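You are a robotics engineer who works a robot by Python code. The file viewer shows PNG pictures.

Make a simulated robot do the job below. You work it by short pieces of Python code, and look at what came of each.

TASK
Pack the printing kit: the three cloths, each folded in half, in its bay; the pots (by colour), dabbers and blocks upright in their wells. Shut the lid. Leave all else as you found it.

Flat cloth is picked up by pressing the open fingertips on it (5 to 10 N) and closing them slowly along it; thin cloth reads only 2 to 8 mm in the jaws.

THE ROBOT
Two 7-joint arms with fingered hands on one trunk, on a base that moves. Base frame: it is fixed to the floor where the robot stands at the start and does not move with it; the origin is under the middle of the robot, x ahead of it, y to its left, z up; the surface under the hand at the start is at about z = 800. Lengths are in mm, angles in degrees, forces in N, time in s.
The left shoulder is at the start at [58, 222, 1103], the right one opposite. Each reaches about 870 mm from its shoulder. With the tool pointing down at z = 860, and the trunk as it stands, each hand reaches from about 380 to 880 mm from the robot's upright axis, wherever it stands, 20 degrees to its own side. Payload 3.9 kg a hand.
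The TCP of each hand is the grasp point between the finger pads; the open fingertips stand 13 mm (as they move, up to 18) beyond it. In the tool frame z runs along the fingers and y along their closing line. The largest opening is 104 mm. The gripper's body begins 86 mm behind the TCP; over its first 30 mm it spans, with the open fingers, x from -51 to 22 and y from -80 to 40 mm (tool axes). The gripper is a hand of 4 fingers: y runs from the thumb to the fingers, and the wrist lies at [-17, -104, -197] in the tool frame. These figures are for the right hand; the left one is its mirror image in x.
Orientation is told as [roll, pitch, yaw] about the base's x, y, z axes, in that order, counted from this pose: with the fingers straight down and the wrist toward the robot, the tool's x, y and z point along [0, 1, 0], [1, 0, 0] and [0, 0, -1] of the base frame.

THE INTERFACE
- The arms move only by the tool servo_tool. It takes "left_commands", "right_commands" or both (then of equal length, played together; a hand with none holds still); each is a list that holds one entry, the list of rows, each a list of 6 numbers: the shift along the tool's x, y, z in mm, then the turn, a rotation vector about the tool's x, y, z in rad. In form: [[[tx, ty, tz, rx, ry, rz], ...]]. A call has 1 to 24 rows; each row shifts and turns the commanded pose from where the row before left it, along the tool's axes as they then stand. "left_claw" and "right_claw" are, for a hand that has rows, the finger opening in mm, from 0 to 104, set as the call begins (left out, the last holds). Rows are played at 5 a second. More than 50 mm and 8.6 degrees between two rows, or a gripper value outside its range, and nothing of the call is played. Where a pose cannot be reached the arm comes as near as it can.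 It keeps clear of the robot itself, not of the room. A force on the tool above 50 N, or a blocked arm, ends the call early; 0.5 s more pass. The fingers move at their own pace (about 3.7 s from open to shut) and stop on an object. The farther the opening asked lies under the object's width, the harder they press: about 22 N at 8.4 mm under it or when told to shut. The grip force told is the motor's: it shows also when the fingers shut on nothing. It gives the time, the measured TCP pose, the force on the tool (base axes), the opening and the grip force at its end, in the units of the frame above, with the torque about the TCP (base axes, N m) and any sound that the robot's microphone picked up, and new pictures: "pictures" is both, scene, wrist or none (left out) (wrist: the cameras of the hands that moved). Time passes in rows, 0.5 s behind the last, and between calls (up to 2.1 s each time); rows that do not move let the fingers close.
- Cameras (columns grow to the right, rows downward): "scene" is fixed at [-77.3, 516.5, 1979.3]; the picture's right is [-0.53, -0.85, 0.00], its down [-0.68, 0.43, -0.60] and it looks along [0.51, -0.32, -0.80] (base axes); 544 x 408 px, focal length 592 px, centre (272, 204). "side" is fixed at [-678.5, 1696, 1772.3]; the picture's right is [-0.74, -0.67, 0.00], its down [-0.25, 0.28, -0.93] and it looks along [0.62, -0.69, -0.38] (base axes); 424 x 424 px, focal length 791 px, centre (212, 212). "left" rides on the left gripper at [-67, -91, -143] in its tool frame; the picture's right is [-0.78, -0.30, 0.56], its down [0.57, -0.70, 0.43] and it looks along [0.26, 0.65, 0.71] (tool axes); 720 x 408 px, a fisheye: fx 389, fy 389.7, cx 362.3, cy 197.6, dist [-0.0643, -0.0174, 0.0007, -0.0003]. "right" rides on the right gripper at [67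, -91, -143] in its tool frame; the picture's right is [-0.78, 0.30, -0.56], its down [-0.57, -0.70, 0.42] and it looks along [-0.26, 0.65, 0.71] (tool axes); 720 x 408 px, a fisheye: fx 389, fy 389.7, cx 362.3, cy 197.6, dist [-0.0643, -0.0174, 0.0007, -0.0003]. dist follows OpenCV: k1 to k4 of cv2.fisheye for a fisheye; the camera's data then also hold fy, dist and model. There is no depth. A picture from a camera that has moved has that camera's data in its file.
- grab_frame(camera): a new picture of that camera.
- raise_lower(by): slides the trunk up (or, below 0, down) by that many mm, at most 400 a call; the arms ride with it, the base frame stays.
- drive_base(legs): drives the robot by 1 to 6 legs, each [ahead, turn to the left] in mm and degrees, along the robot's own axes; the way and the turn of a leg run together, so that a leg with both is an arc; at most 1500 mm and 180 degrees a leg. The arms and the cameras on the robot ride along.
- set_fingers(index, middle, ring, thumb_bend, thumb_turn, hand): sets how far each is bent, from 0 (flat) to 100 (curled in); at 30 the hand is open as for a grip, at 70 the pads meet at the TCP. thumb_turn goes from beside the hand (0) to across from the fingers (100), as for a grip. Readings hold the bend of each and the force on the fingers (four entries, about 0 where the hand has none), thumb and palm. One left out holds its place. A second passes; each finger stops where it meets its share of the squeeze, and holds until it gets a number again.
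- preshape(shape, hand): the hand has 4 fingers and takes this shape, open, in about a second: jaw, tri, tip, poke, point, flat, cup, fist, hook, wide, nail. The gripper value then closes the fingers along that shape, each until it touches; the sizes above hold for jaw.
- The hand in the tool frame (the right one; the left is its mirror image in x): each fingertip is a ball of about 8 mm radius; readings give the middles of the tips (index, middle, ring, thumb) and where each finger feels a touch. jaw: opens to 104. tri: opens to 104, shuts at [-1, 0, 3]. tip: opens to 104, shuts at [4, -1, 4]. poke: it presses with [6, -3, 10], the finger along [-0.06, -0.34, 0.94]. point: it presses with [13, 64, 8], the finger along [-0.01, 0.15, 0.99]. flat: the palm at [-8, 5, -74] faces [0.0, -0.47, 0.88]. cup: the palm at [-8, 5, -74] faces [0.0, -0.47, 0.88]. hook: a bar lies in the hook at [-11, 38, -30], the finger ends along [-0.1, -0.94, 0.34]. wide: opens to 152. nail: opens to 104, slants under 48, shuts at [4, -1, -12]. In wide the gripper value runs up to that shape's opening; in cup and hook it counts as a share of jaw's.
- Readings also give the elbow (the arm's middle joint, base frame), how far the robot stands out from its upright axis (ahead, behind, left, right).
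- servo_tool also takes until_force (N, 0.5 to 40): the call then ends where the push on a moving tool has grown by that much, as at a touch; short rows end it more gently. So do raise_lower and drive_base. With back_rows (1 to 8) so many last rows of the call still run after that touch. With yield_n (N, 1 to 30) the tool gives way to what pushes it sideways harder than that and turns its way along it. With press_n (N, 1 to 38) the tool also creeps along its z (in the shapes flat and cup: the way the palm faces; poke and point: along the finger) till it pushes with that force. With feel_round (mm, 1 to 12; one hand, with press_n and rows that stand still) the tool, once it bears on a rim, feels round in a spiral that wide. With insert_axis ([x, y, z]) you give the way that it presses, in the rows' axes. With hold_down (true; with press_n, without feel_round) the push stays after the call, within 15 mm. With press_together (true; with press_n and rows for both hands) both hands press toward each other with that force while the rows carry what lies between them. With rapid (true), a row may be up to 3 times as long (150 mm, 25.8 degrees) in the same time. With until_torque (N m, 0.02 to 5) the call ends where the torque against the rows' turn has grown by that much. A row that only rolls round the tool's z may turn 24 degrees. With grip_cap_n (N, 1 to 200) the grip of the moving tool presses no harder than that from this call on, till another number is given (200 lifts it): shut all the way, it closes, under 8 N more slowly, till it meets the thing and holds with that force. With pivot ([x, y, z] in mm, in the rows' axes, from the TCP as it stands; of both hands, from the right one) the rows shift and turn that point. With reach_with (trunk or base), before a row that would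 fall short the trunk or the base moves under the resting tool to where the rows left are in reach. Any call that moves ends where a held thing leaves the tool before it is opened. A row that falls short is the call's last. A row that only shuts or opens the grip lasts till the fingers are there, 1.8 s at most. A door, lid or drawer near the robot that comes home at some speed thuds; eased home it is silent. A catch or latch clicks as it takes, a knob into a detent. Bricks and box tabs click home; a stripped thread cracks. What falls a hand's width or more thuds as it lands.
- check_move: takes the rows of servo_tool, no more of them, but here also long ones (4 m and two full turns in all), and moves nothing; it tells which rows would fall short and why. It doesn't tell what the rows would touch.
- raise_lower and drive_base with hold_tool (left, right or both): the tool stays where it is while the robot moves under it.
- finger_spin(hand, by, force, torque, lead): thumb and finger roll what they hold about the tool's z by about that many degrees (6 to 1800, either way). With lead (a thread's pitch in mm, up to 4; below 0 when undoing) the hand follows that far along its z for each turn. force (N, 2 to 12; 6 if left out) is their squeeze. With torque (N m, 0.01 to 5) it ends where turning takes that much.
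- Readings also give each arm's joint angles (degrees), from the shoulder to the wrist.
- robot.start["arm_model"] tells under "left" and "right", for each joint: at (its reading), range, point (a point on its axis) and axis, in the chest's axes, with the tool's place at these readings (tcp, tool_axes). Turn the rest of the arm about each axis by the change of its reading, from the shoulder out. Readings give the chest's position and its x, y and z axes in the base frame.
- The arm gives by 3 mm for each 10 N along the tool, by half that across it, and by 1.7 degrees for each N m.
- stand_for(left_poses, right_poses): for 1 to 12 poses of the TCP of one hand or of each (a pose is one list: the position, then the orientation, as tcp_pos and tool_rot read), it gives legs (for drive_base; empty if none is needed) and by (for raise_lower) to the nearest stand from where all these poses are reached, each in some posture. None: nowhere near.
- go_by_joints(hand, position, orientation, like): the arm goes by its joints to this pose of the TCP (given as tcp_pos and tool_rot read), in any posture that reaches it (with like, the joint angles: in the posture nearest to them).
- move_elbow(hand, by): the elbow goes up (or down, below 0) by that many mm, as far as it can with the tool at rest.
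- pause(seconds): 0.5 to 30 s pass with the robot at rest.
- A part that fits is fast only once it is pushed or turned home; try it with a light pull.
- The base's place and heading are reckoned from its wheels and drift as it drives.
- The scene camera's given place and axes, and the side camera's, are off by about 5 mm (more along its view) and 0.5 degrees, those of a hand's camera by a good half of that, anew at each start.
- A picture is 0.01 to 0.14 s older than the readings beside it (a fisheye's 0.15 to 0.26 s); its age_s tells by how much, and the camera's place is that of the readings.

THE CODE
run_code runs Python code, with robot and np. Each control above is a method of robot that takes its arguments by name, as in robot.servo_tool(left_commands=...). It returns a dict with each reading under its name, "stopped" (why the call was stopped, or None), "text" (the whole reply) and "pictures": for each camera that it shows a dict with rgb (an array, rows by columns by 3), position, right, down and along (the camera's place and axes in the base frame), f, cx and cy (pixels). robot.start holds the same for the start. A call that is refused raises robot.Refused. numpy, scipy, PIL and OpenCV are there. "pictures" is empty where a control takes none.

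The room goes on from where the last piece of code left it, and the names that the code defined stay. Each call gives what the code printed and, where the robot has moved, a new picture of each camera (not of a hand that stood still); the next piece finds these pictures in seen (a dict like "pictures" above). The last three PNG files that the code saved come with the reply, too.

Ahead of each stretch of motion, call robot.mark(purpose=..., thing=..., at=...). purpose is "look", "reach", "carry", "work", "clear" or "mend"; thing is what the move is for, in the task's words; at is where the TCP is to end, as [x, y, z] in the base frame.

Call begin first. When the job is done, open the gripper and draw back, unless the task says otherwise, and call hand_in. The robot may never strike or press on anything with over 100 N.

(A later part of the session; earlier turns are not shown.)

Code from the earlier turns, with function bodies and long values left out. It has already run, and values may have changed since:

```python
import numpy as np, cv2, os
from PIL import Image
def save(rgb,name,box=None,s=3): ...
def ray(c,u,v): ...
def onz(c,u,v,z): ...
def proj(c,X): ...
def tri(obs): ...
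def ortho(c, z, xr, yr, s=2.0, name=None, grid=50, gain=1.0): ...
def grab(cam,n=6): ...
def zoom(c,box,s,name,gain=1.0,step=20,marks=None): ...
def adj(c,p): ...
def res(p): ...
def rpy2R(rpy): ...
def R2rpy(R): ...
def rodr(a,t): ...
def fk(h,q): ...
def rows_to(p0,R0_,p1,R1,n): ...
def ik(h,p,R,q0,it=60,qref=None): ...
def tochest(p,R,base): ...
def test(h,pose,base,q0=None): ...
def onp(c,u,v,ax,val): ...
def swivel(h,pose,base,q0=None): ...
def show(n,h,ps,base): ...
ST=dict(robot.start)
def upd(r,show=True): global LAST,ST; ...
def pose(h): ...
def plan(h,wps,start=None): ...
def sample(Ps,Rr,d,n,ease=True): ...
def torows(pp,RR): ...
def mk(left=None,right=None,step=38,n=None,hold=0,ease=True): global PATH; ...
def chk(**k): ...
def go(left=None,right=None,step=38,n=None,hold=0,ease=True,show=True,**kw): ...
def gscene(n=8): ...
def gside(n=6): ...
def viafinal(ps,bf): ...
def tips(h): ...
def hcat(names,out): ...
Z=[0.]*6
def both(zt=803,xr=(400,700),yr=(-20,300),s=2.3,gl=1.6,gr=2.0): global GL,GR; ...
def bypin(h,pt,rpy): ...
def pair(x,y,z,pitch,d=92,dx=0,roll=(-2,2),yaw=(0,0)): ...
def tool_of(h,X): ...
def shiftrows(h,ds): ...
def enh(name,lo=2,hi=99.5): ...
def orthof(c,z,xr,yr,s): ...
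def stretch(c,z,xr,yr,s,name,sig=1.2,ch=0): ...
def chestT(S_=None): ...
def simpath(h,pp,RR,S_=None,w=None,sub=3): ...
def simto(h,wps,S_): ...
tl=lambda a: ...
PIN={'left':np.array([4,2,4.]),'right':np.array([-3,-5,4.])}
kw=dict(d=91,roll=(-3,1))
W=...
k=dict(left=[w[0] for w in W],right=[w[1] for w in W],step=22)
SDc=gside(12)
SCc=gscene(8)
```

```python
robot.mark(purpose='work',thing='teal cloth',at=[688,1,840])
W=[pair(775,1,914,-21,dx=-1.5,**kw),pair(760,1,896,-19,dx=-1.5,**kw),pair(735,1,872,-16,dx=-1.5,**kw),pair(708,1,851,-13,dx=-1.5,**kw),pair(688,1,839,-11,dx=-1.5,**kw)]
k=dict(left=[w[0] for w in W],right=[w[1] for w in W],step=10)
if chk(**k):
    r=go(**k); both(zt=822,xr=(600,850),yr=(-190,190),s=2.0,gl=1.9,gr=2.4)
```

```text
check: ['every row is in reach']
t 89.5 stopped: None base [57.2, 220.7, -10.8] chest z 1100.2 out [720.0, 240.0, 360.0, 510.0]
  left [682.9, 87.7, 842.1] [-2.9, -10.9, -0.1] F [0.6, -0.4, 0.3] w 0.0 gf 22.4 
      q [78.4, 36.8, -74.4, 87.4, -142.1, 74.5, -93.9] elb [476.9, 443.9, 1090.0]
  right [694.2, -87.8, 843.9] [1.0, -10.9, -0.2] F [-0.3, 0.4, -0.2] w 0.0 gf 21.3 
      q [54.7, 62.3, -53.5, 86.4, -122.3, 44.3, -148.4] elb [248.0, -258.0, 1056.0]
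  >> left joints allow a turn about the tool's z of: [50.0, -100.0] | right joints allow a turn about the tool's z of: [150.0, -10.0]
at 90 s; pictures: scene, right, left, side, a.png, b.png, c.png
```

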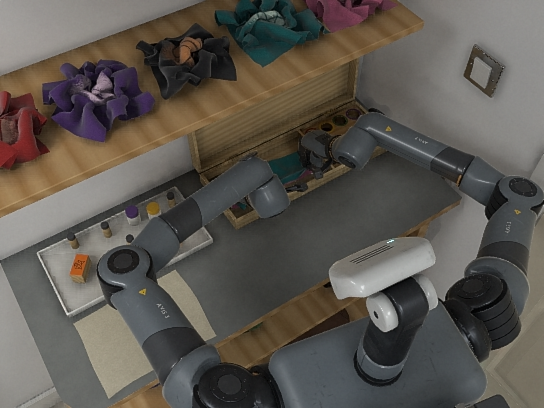

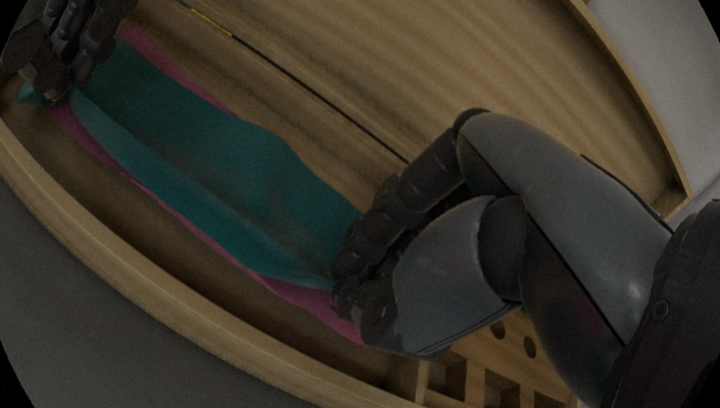

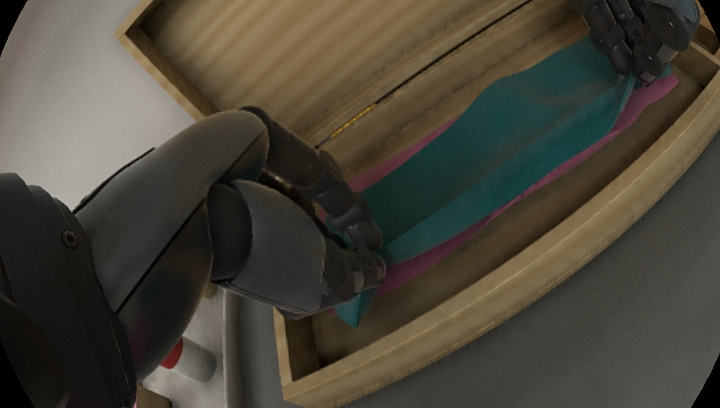

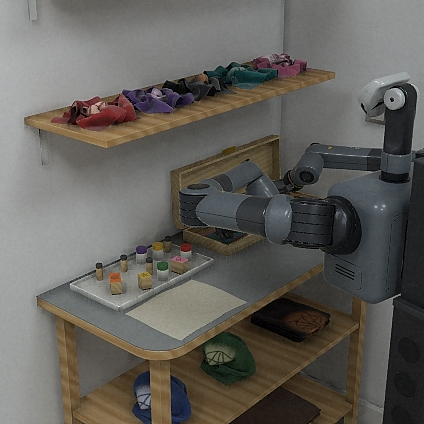

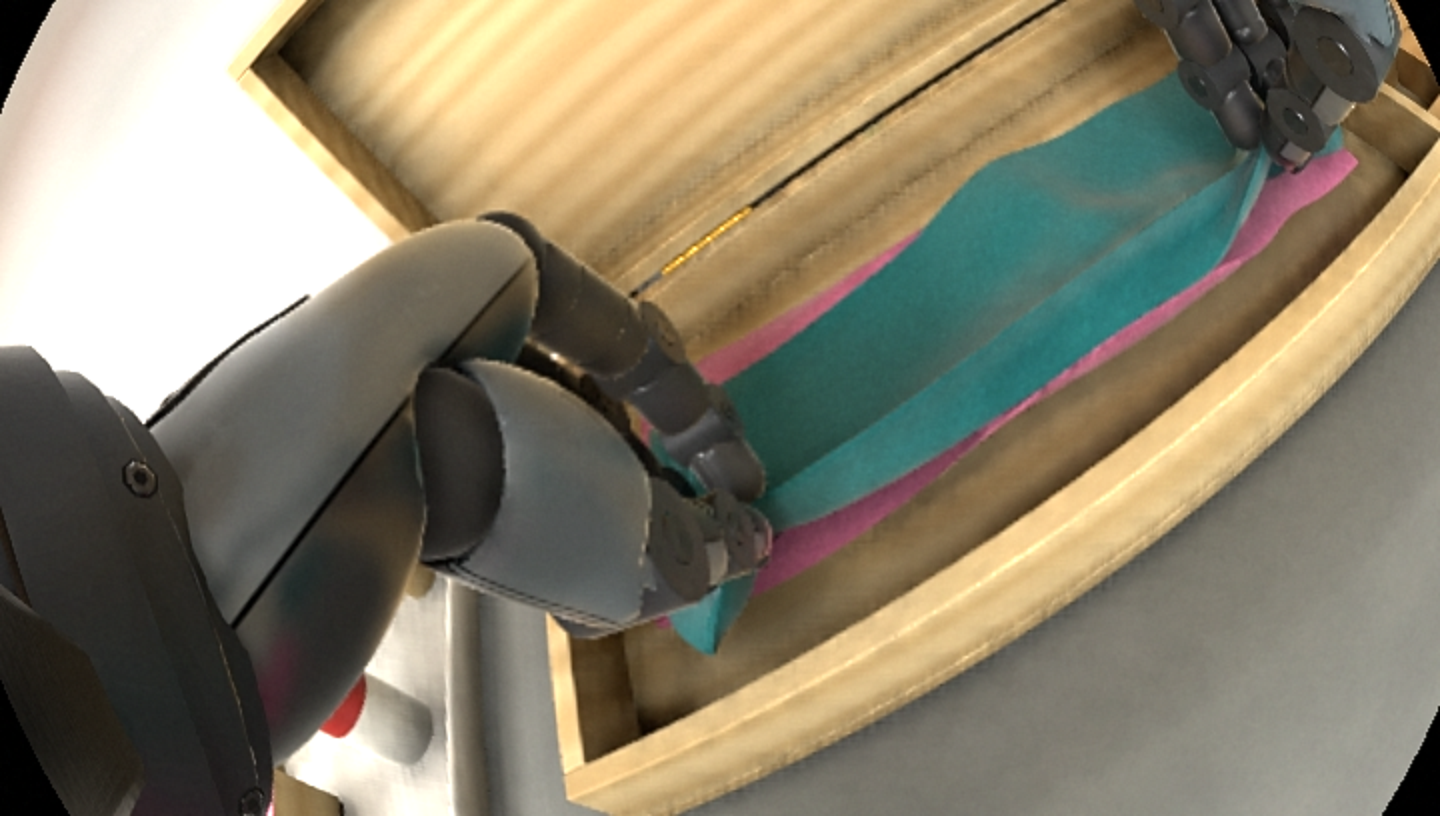

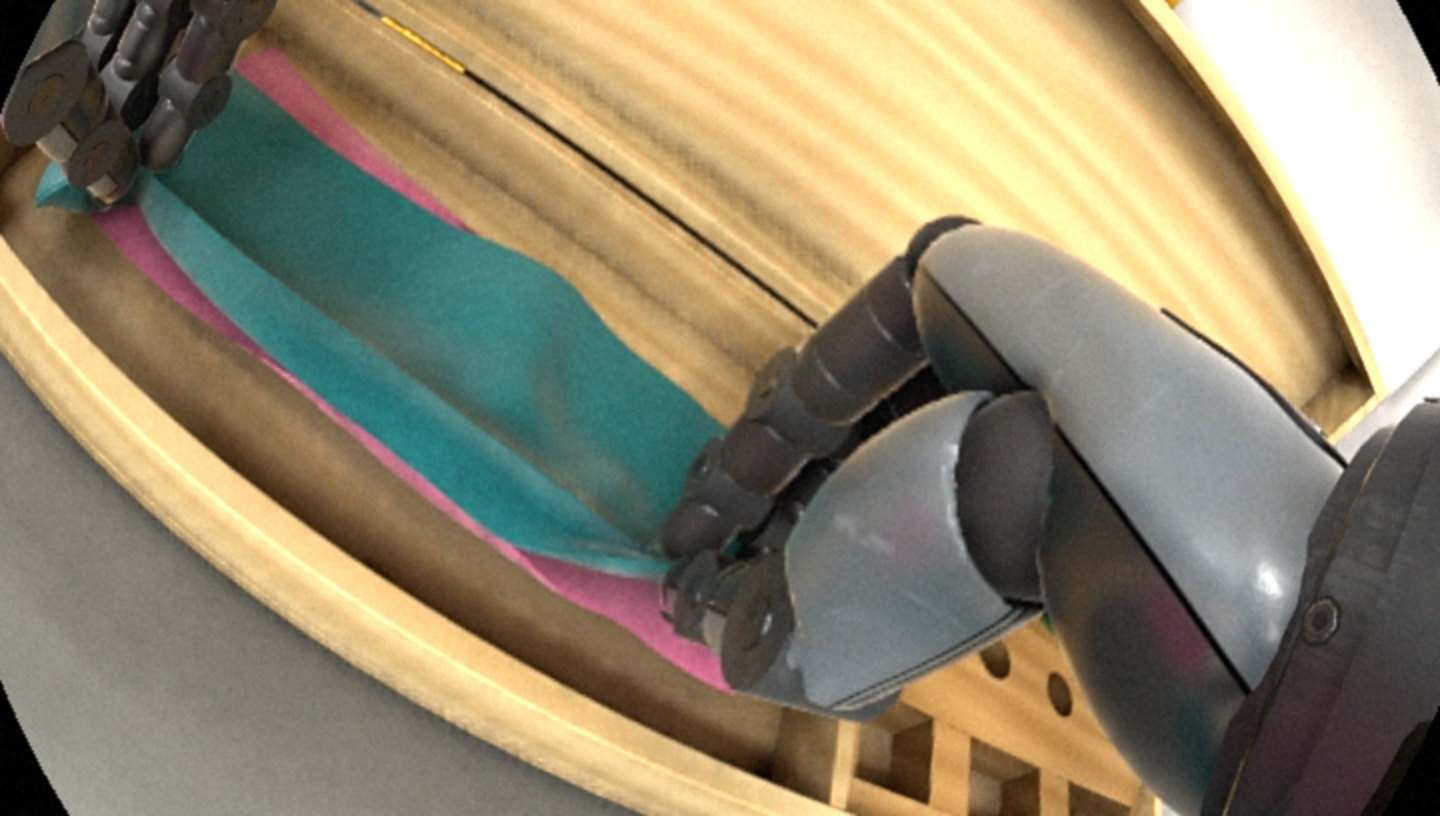

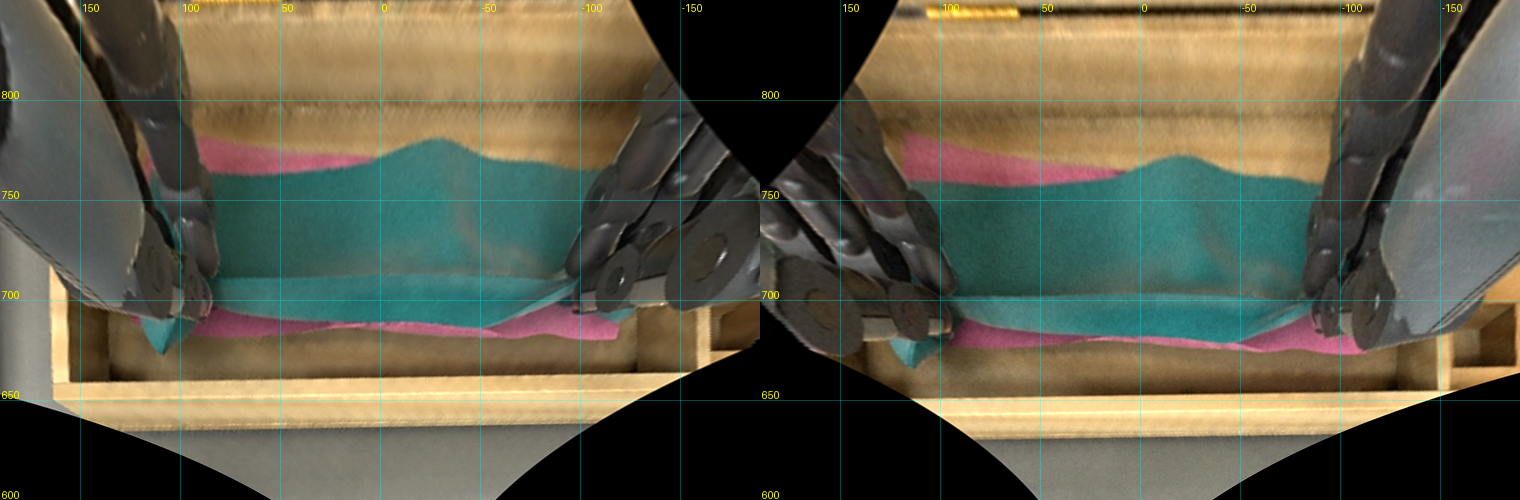

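```python
robot.mark(purpose='clear',thing='teal cloth',at=[685,1,895])
dl=[[0,0,0],[0,0,0],[0,0,1],[0,0,2],[0,0,4],[0,0,8],[0,0,13],[0,0,14],[0,0,9]]
dr=[[-1,0,0],[-2,0,0],[-2,0,1],[-1,0,2],[0,0,4],[0,0,8],[0,0,13],[0,0,14],[0,0,9]]
r=upd(robot.servo_tool(left_commands=[shiftrows('left',dl)],right_commands=[shiftrows('right',dr)],left_claw=26,right_claw=26))
both(zt=824,xr=(600,850),yr=(-190,190),s=2.0,gl=1.9,gr=2.4)
```

```text
t 92.0 stopped: None base [57.2, 220.7, -10.8] chest z 1100.2 out [730.0, 240.0, 370.0, 510.0]
  left [683.0, 88.4, 893.6] [-2.9, -10.8, -0.1] F [0.1, 0.4, 0.0] w 25.2 gf 0.2 
      q [82.2, 39.1, -71.7, 89.0, -137.3, 77.5, -97.0] elb [477.9, 448.9, 1114.0]
  right [687.4, -87.9, 894.9] [1.0, -10.9, -0.1] F [-0.3, 0.0, -0.1] w 26.7 gf 0.0 
      q [57.6, 65.8, -51.5, 89.8, -118.0, 49.0, -149.4] elb [242.8, -264.8, 1076.9]
  >> left joints allow a turn about the tool's z of: [50.0, -100.0] | right joints allow a turn about the tool's z of: [150.0, -10.0]
at 92 s; pictures: scene, right, left, side, a.png, b.png, c.png
```

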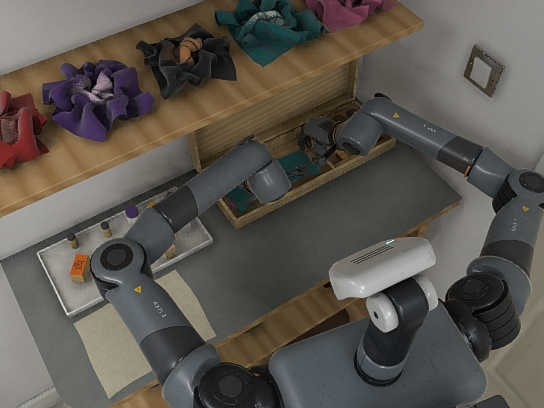

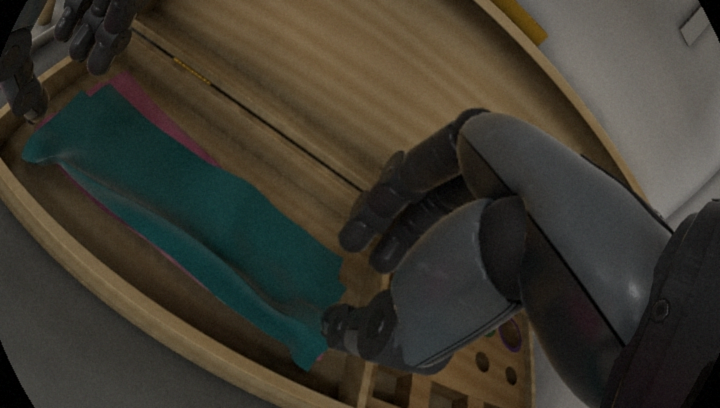

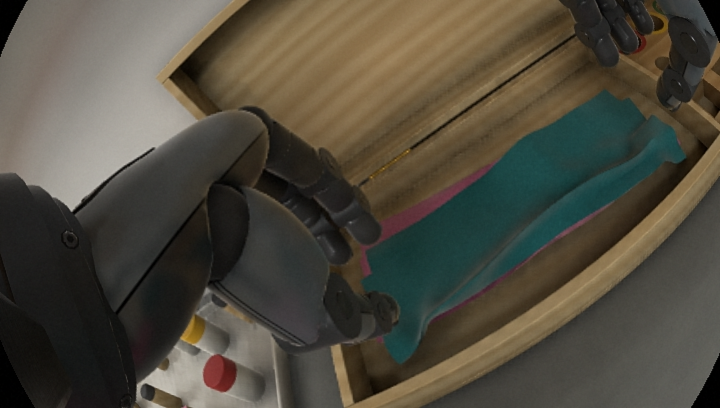

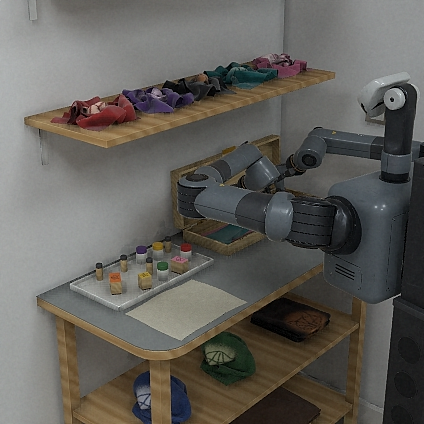

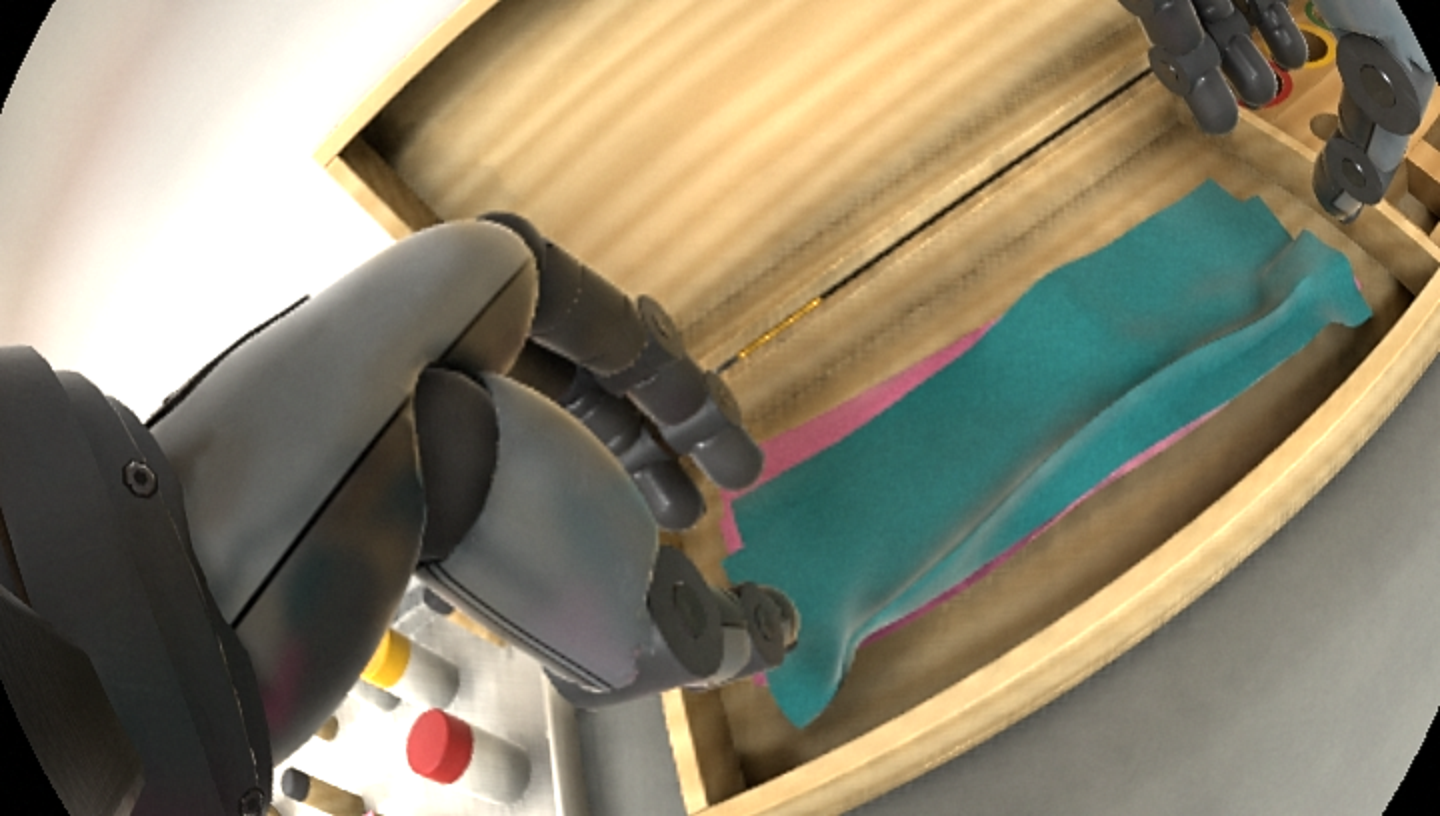

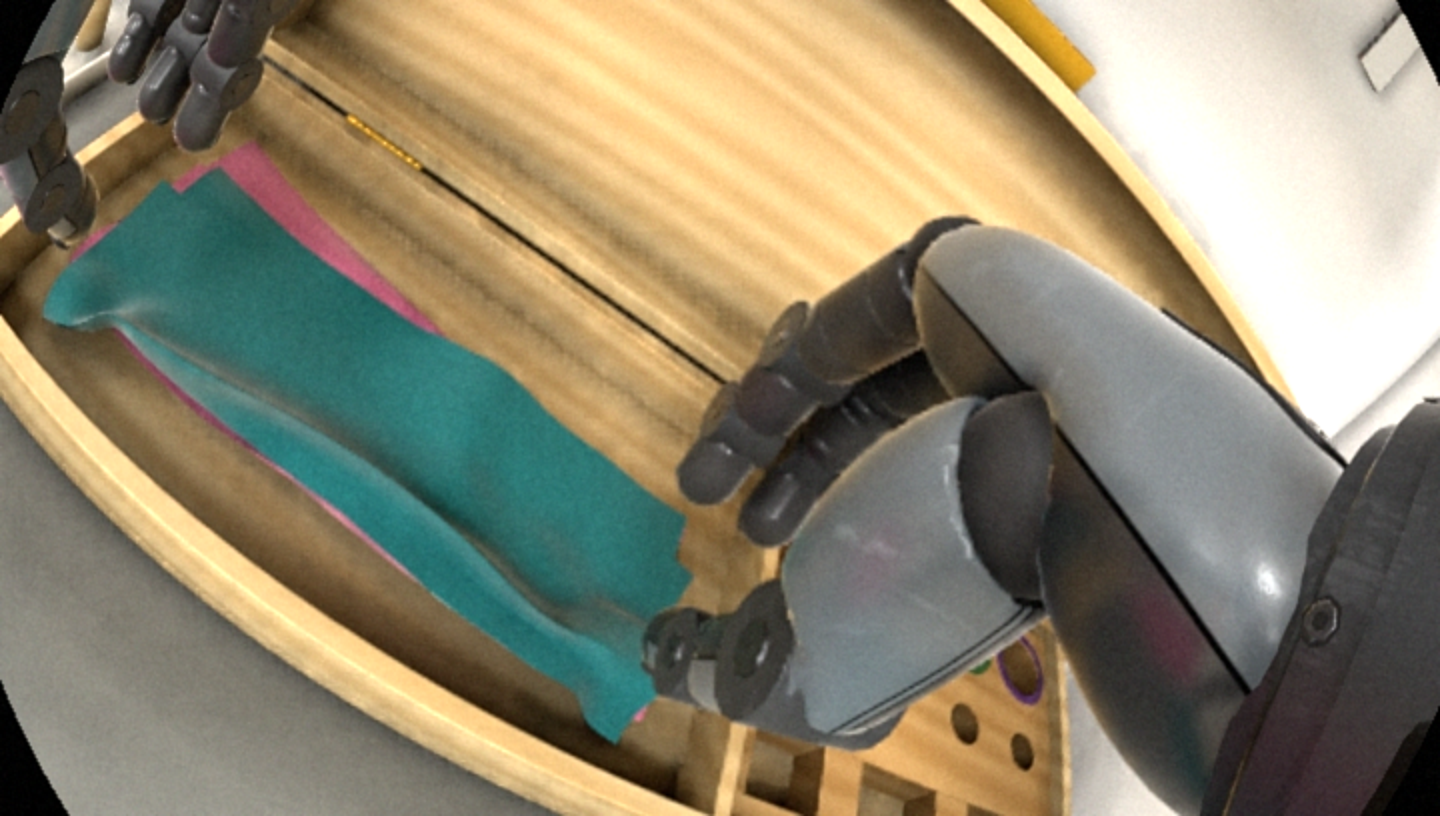

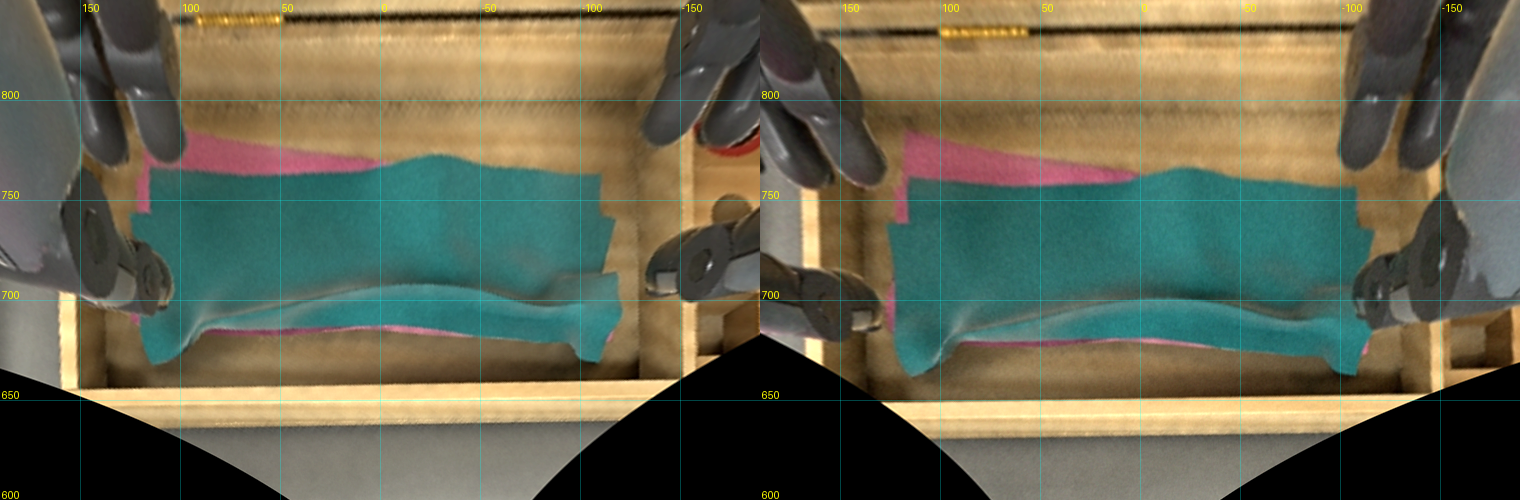

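```python
GL8=grab('left',24);GR8=grab('right',24);ST8=dict(ST)
def stretch2(c,z,xr,yr,s,name,mask,sig=1.2):
    a=orthof(c,z,xr,yr,s); m=mask(cv2.GaussianBlur(a,(0,0),2))
    g=cv2.GaussianBlur(a.sum(2),(0,0),sig*s/2); lo,hi=np.percentile(g[m],[1,90])
    o=np.clip((g-lo)/(hi-lo),0,1)*255; o=np.stack([o]*3,-1); o[~m]=[60,0,0]
    Image.fromarray(o.astype(np.uint8)).save(name)
mt=lambda a:(a[...,2]>a[...,0])&(a[...,1]>a[...,0])
stretch2(GL8,824,(655,795),(-150,160),5,'a.png',mt);stretch2(GR8,824,(655,795),(-150,160),5,'b.png',mt)
SDc=gside(12);SCc=gscene(12);zoom(SDc,(185,205,280,255),8,'t1.png',1.9,0);zoom(SCc,(205,135,335,220),6,'t2.png',1.9,0);hcat(['t1.png','t2.png'],'c.png')
```

```text
at 92 s; pictures: a.png, b.png, c.png
```

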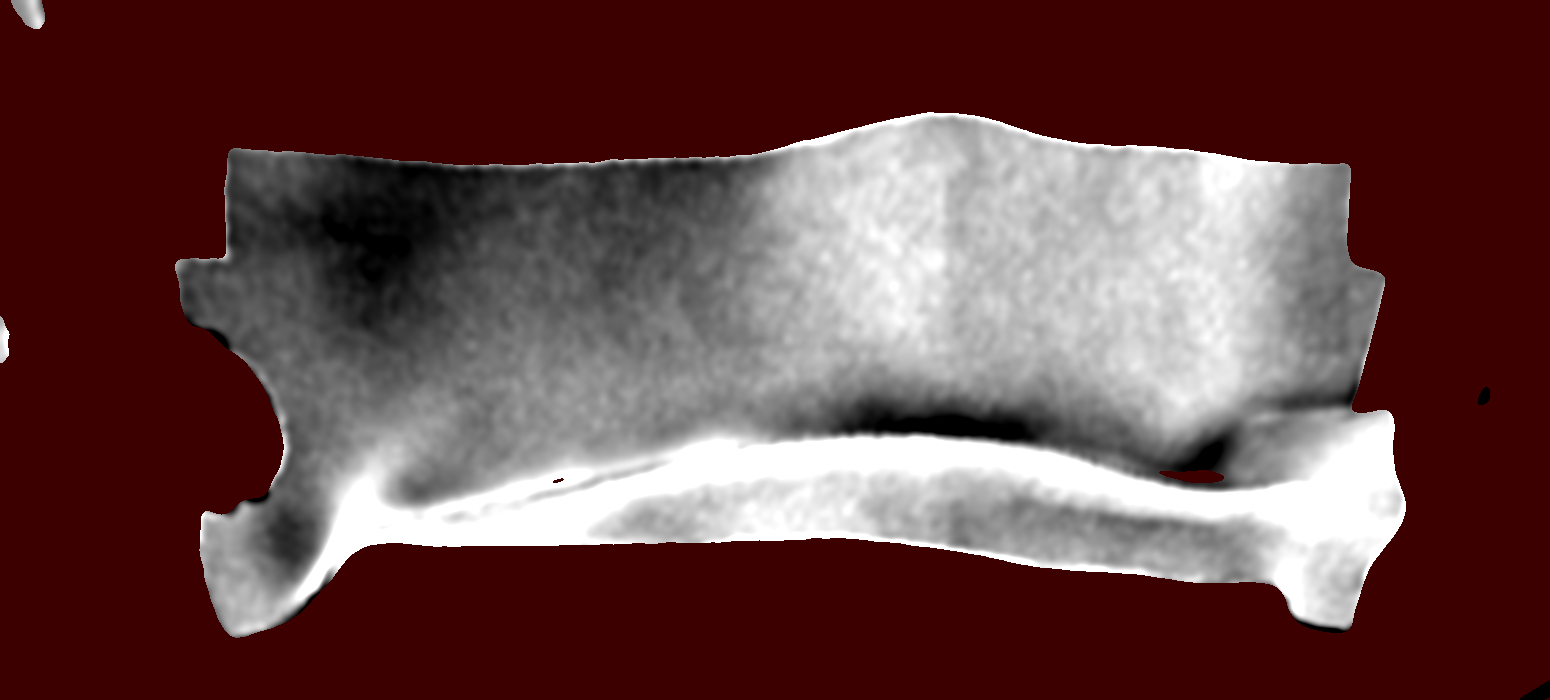

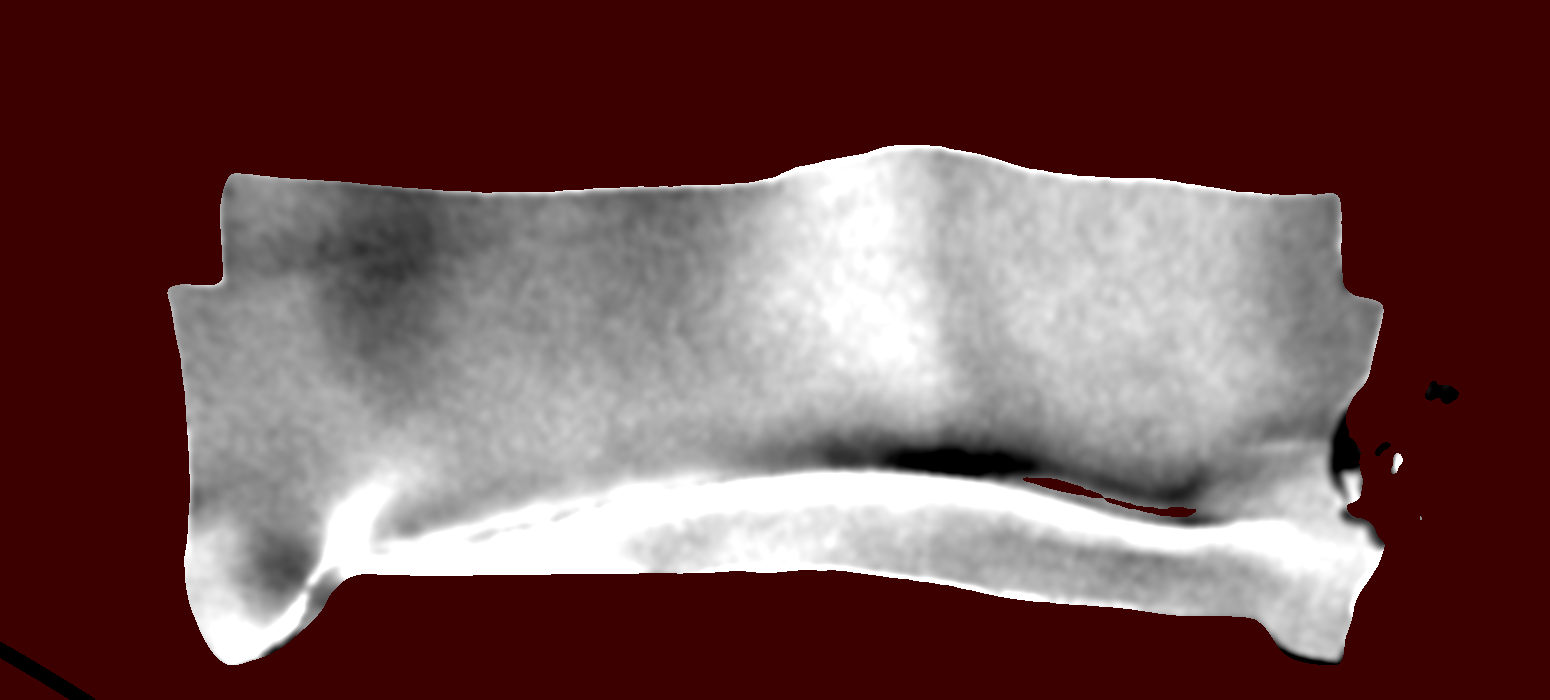

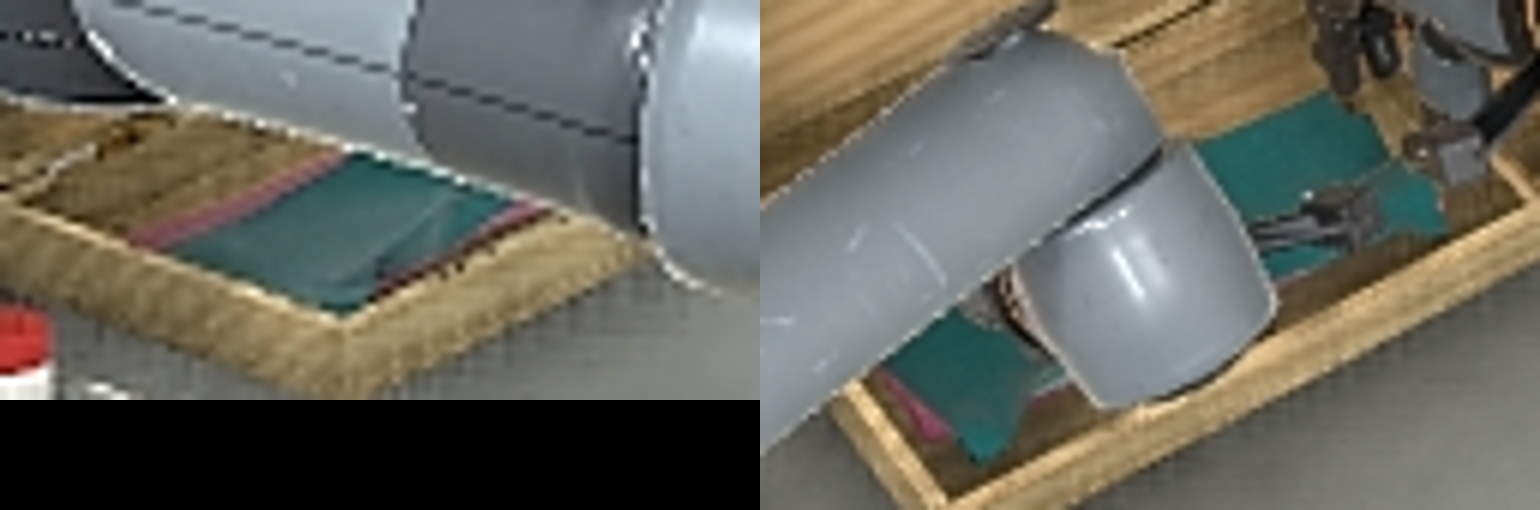

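```python
for z in(830,835,840,845,850):
    print(z,onz(SDc,185+445/8,205+195/8,z),onz(SDc,185+400/8,205+245/8,z),'| L',onz(GL8,1080/2,428/2,z),onz(GL8,960/2,545/2,z))
print(GL8['position'],GR8['position'])
```

```text
830 [702.1  25.9 830. ] [684.8  72.2 830. ] | L [703.   -2.3 830. ] [692.2  46.7 830. ]
835 [694.7  34.8 835. ] [677.6  80.8 835. ] | L [699.4  -1.4 835. ] [688.9  46.2 835. ]
840 [687.4  43.6 840. ] [670.3  89.4 840. ] | L [695.8  -0.6 840. ] [685.6  45.7 840. ]
845 [680.1  52.5 845. ] [663.1  98.  845. ] | L [692.2   0.2 845. ] [682.3  45.3 845. ]
850 [672.7  61.4 850. ] [655.9 106.6 850. ] | L [688.6   1.1 850. ] [678.9  44.8 850. ]
[ 566.9   29.2 1019.1] [ 571.1  -23.6 1018.8]
at 92 s; pictures: none, as the robot has not moved
```

```python
robot.mark(purpose='reach',thing='cream cloth',at=[525,448,816])
k=dict(left=[[600,240,905,-2,-6,0],[540,470,895,-1,-2,0],[526,536,850,-0.5,-.5,0]],right=[[602,64,905,1,-6,0],[541,294,895,1,-2,0],[527,360,850,0.5,-.5,0]],step=40)
if chk(**k):
    r=go(**k,left_claw=42,right_claw=42); both(zt=803,xr=(400,700),yr=(290,610),s=2.3,gl=1.2,gr=1.5)
```

```text
check: ['every row is in reach']
t 95.0 stopped: None base [57.2, 220.7, -10.8] chest z 1100.3 out [500.0, 240.0, 540.0, 290.0]
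  left [526.7, 536.3, 848.2] [-0.5, -0.9, 0.0] F [0.3, 0.6, 0.2] w 40.5 gf 0.1 
      q [55.5, 129.8, -82.0, 130.0, -106.8, 25.8, -135.2] elb [167.9, 678.8, 1239.9]
  right [527.4, 361.3, 848.9] [0.6, -0.8, -0.3] F [-0.3, 0.3, 0.5] w 41.9 gf 0.0 
      q [83.3, 7.6, -71.2, 86.2, -136.7, 86.6, -97.0] elb [393.0, 1.1, 1073.0]
  >> left joints allow a turn about the tool's z of: [0.0, -360.0] | right joints allow a turn about the tool's z of: [50.0, -60.0]
at 95 s; pictures: scene, right, left, side, a.png, b.png, c.png
```

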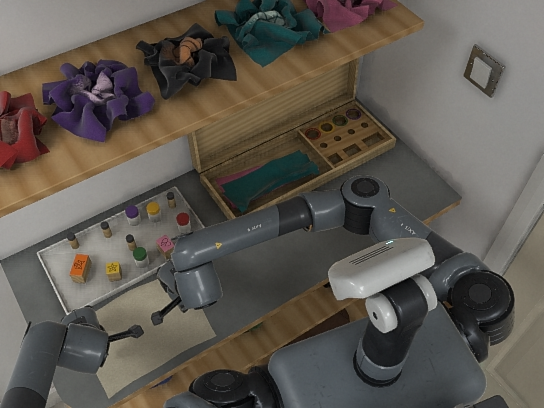

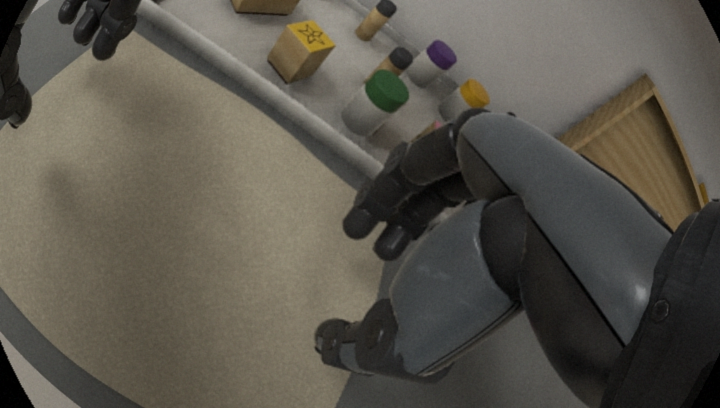

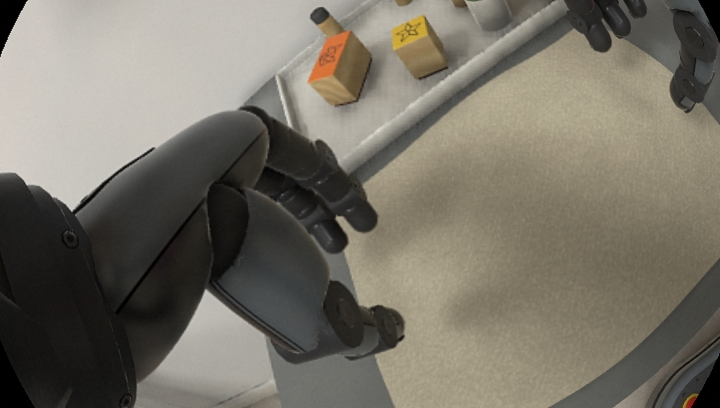

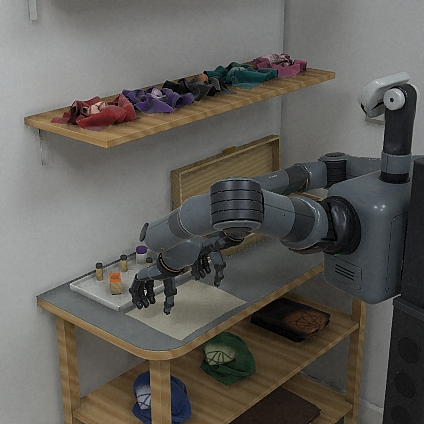

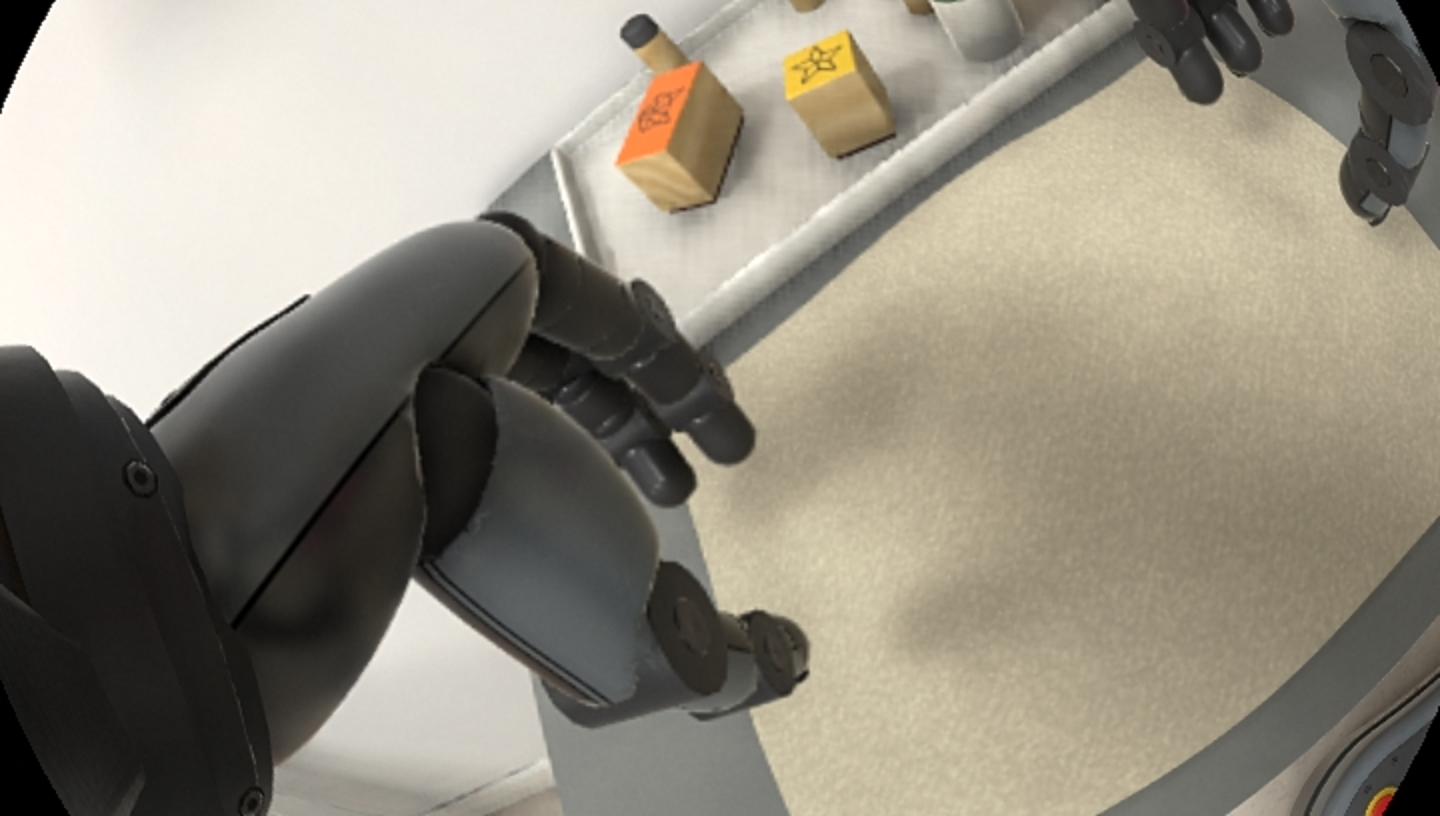

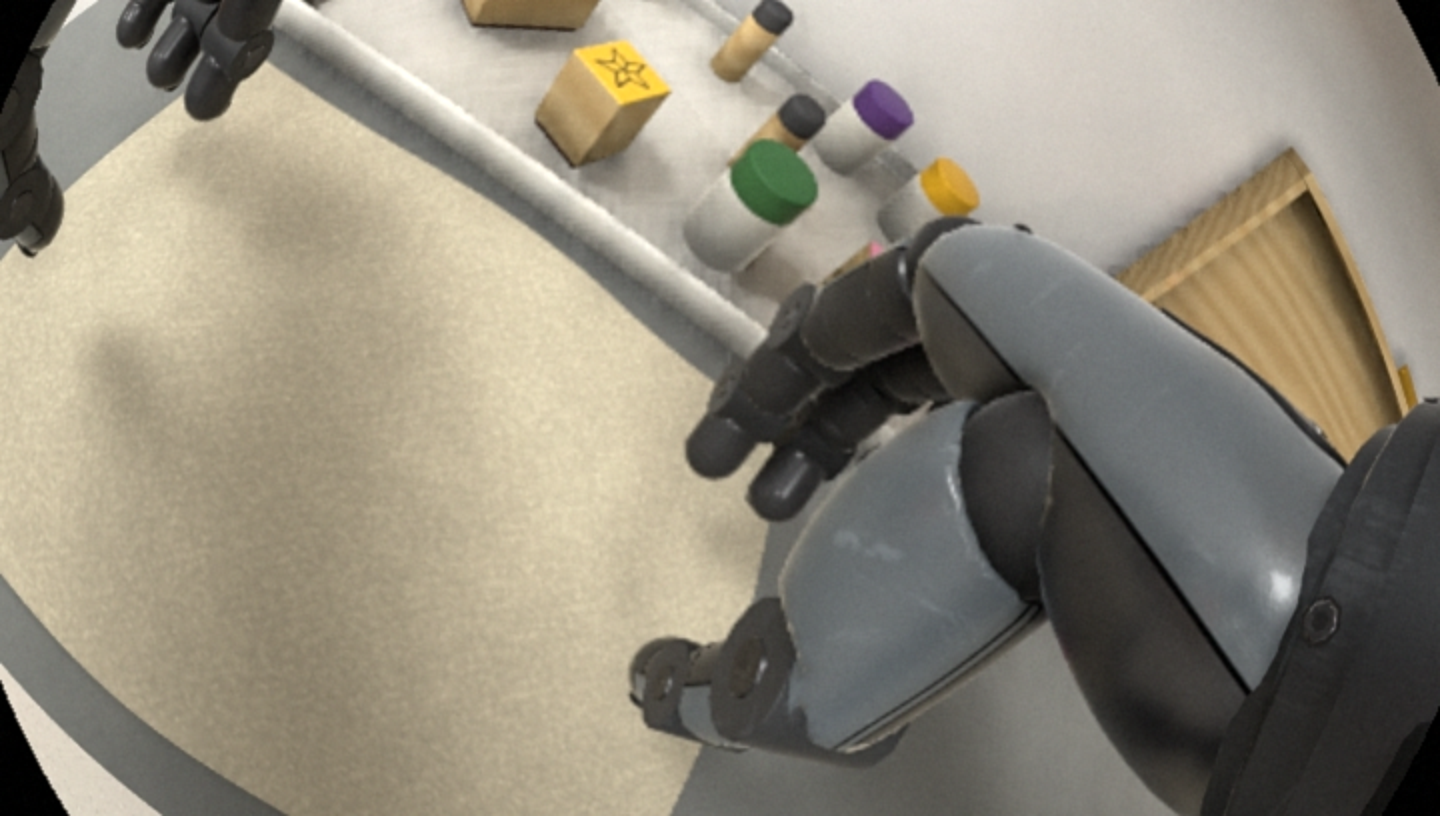

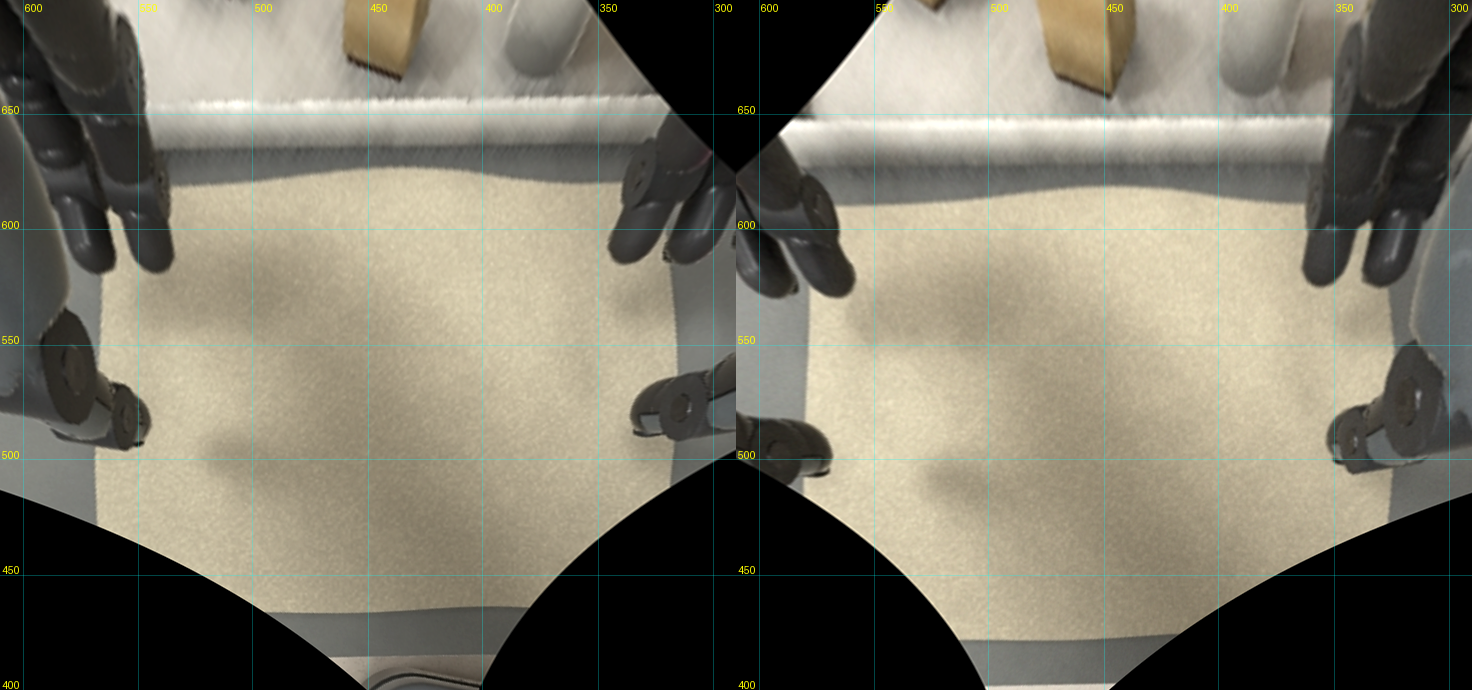

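```python
GL9,GR9,ST9=GL,GR,dict(ST)
k=dict(left=[[521,531,824,0,-.5,0]],right=[[515.5,360,823,0.3,-.4,0]],step=12)
if chk(**k):
    r=go(**k,show=False)
    r=upd(robot.servo_tool(left_commands=[[Z]*8],right_commands=[[Z]*8],press_n=7))
    print(ST['left_torque'],ST['right_torque'],ST['left_fingertips'],ST['right_fingertips'])
```

```text
check: ['every row is in reach']
t 98.2 stopped: None base [57.2, 220.7, -10.8] chest z 1100.3 out [490.0, 240.0, 550.0, 290.0]
  left [520.2, 530.6, 815.6] [-0.1, -0.6, 0.1] F [0.0, 1.4, 7.5] w 42.0 gf 0.0 
      q [54.7, 125.1, -83.8, 130.5, -119.8, 26.8, -123.0] elb [187.9, 685.2, 1229.1]
  right [515.8, 359.4, 815.5] [0.1, -0.1, 0.2] F [0.4, 0.2, 6.2] w 42.0 gf 0.0 
      q [81.2, 6.8, -74.6, 86.3, -138.1, 84.8, -95.1] elb [390.1, 2.1, 1060.0]
  >> left joints allow a turn about the tool's z of: [0.0, -360.0] | right joints allow a turn about the tool's z of: [50.0, -60.0]
[0.0, 0.14, 0.01] [-0.01, 0.06, -0.03] [[-9.2, 28.8, 4.1], [10.9, 29.3, 3.8], [33.0, 28.7, -0.4], [0.6, -30.4, 2.1]] [[8.5, 28.6, 4.2], [-11.3, 28.9, 4.0], [-31.7, 29.4, -0.1], [-0.4, -28.5, 3.0]]
at 98 s; pictures: scene, right, left, side
```

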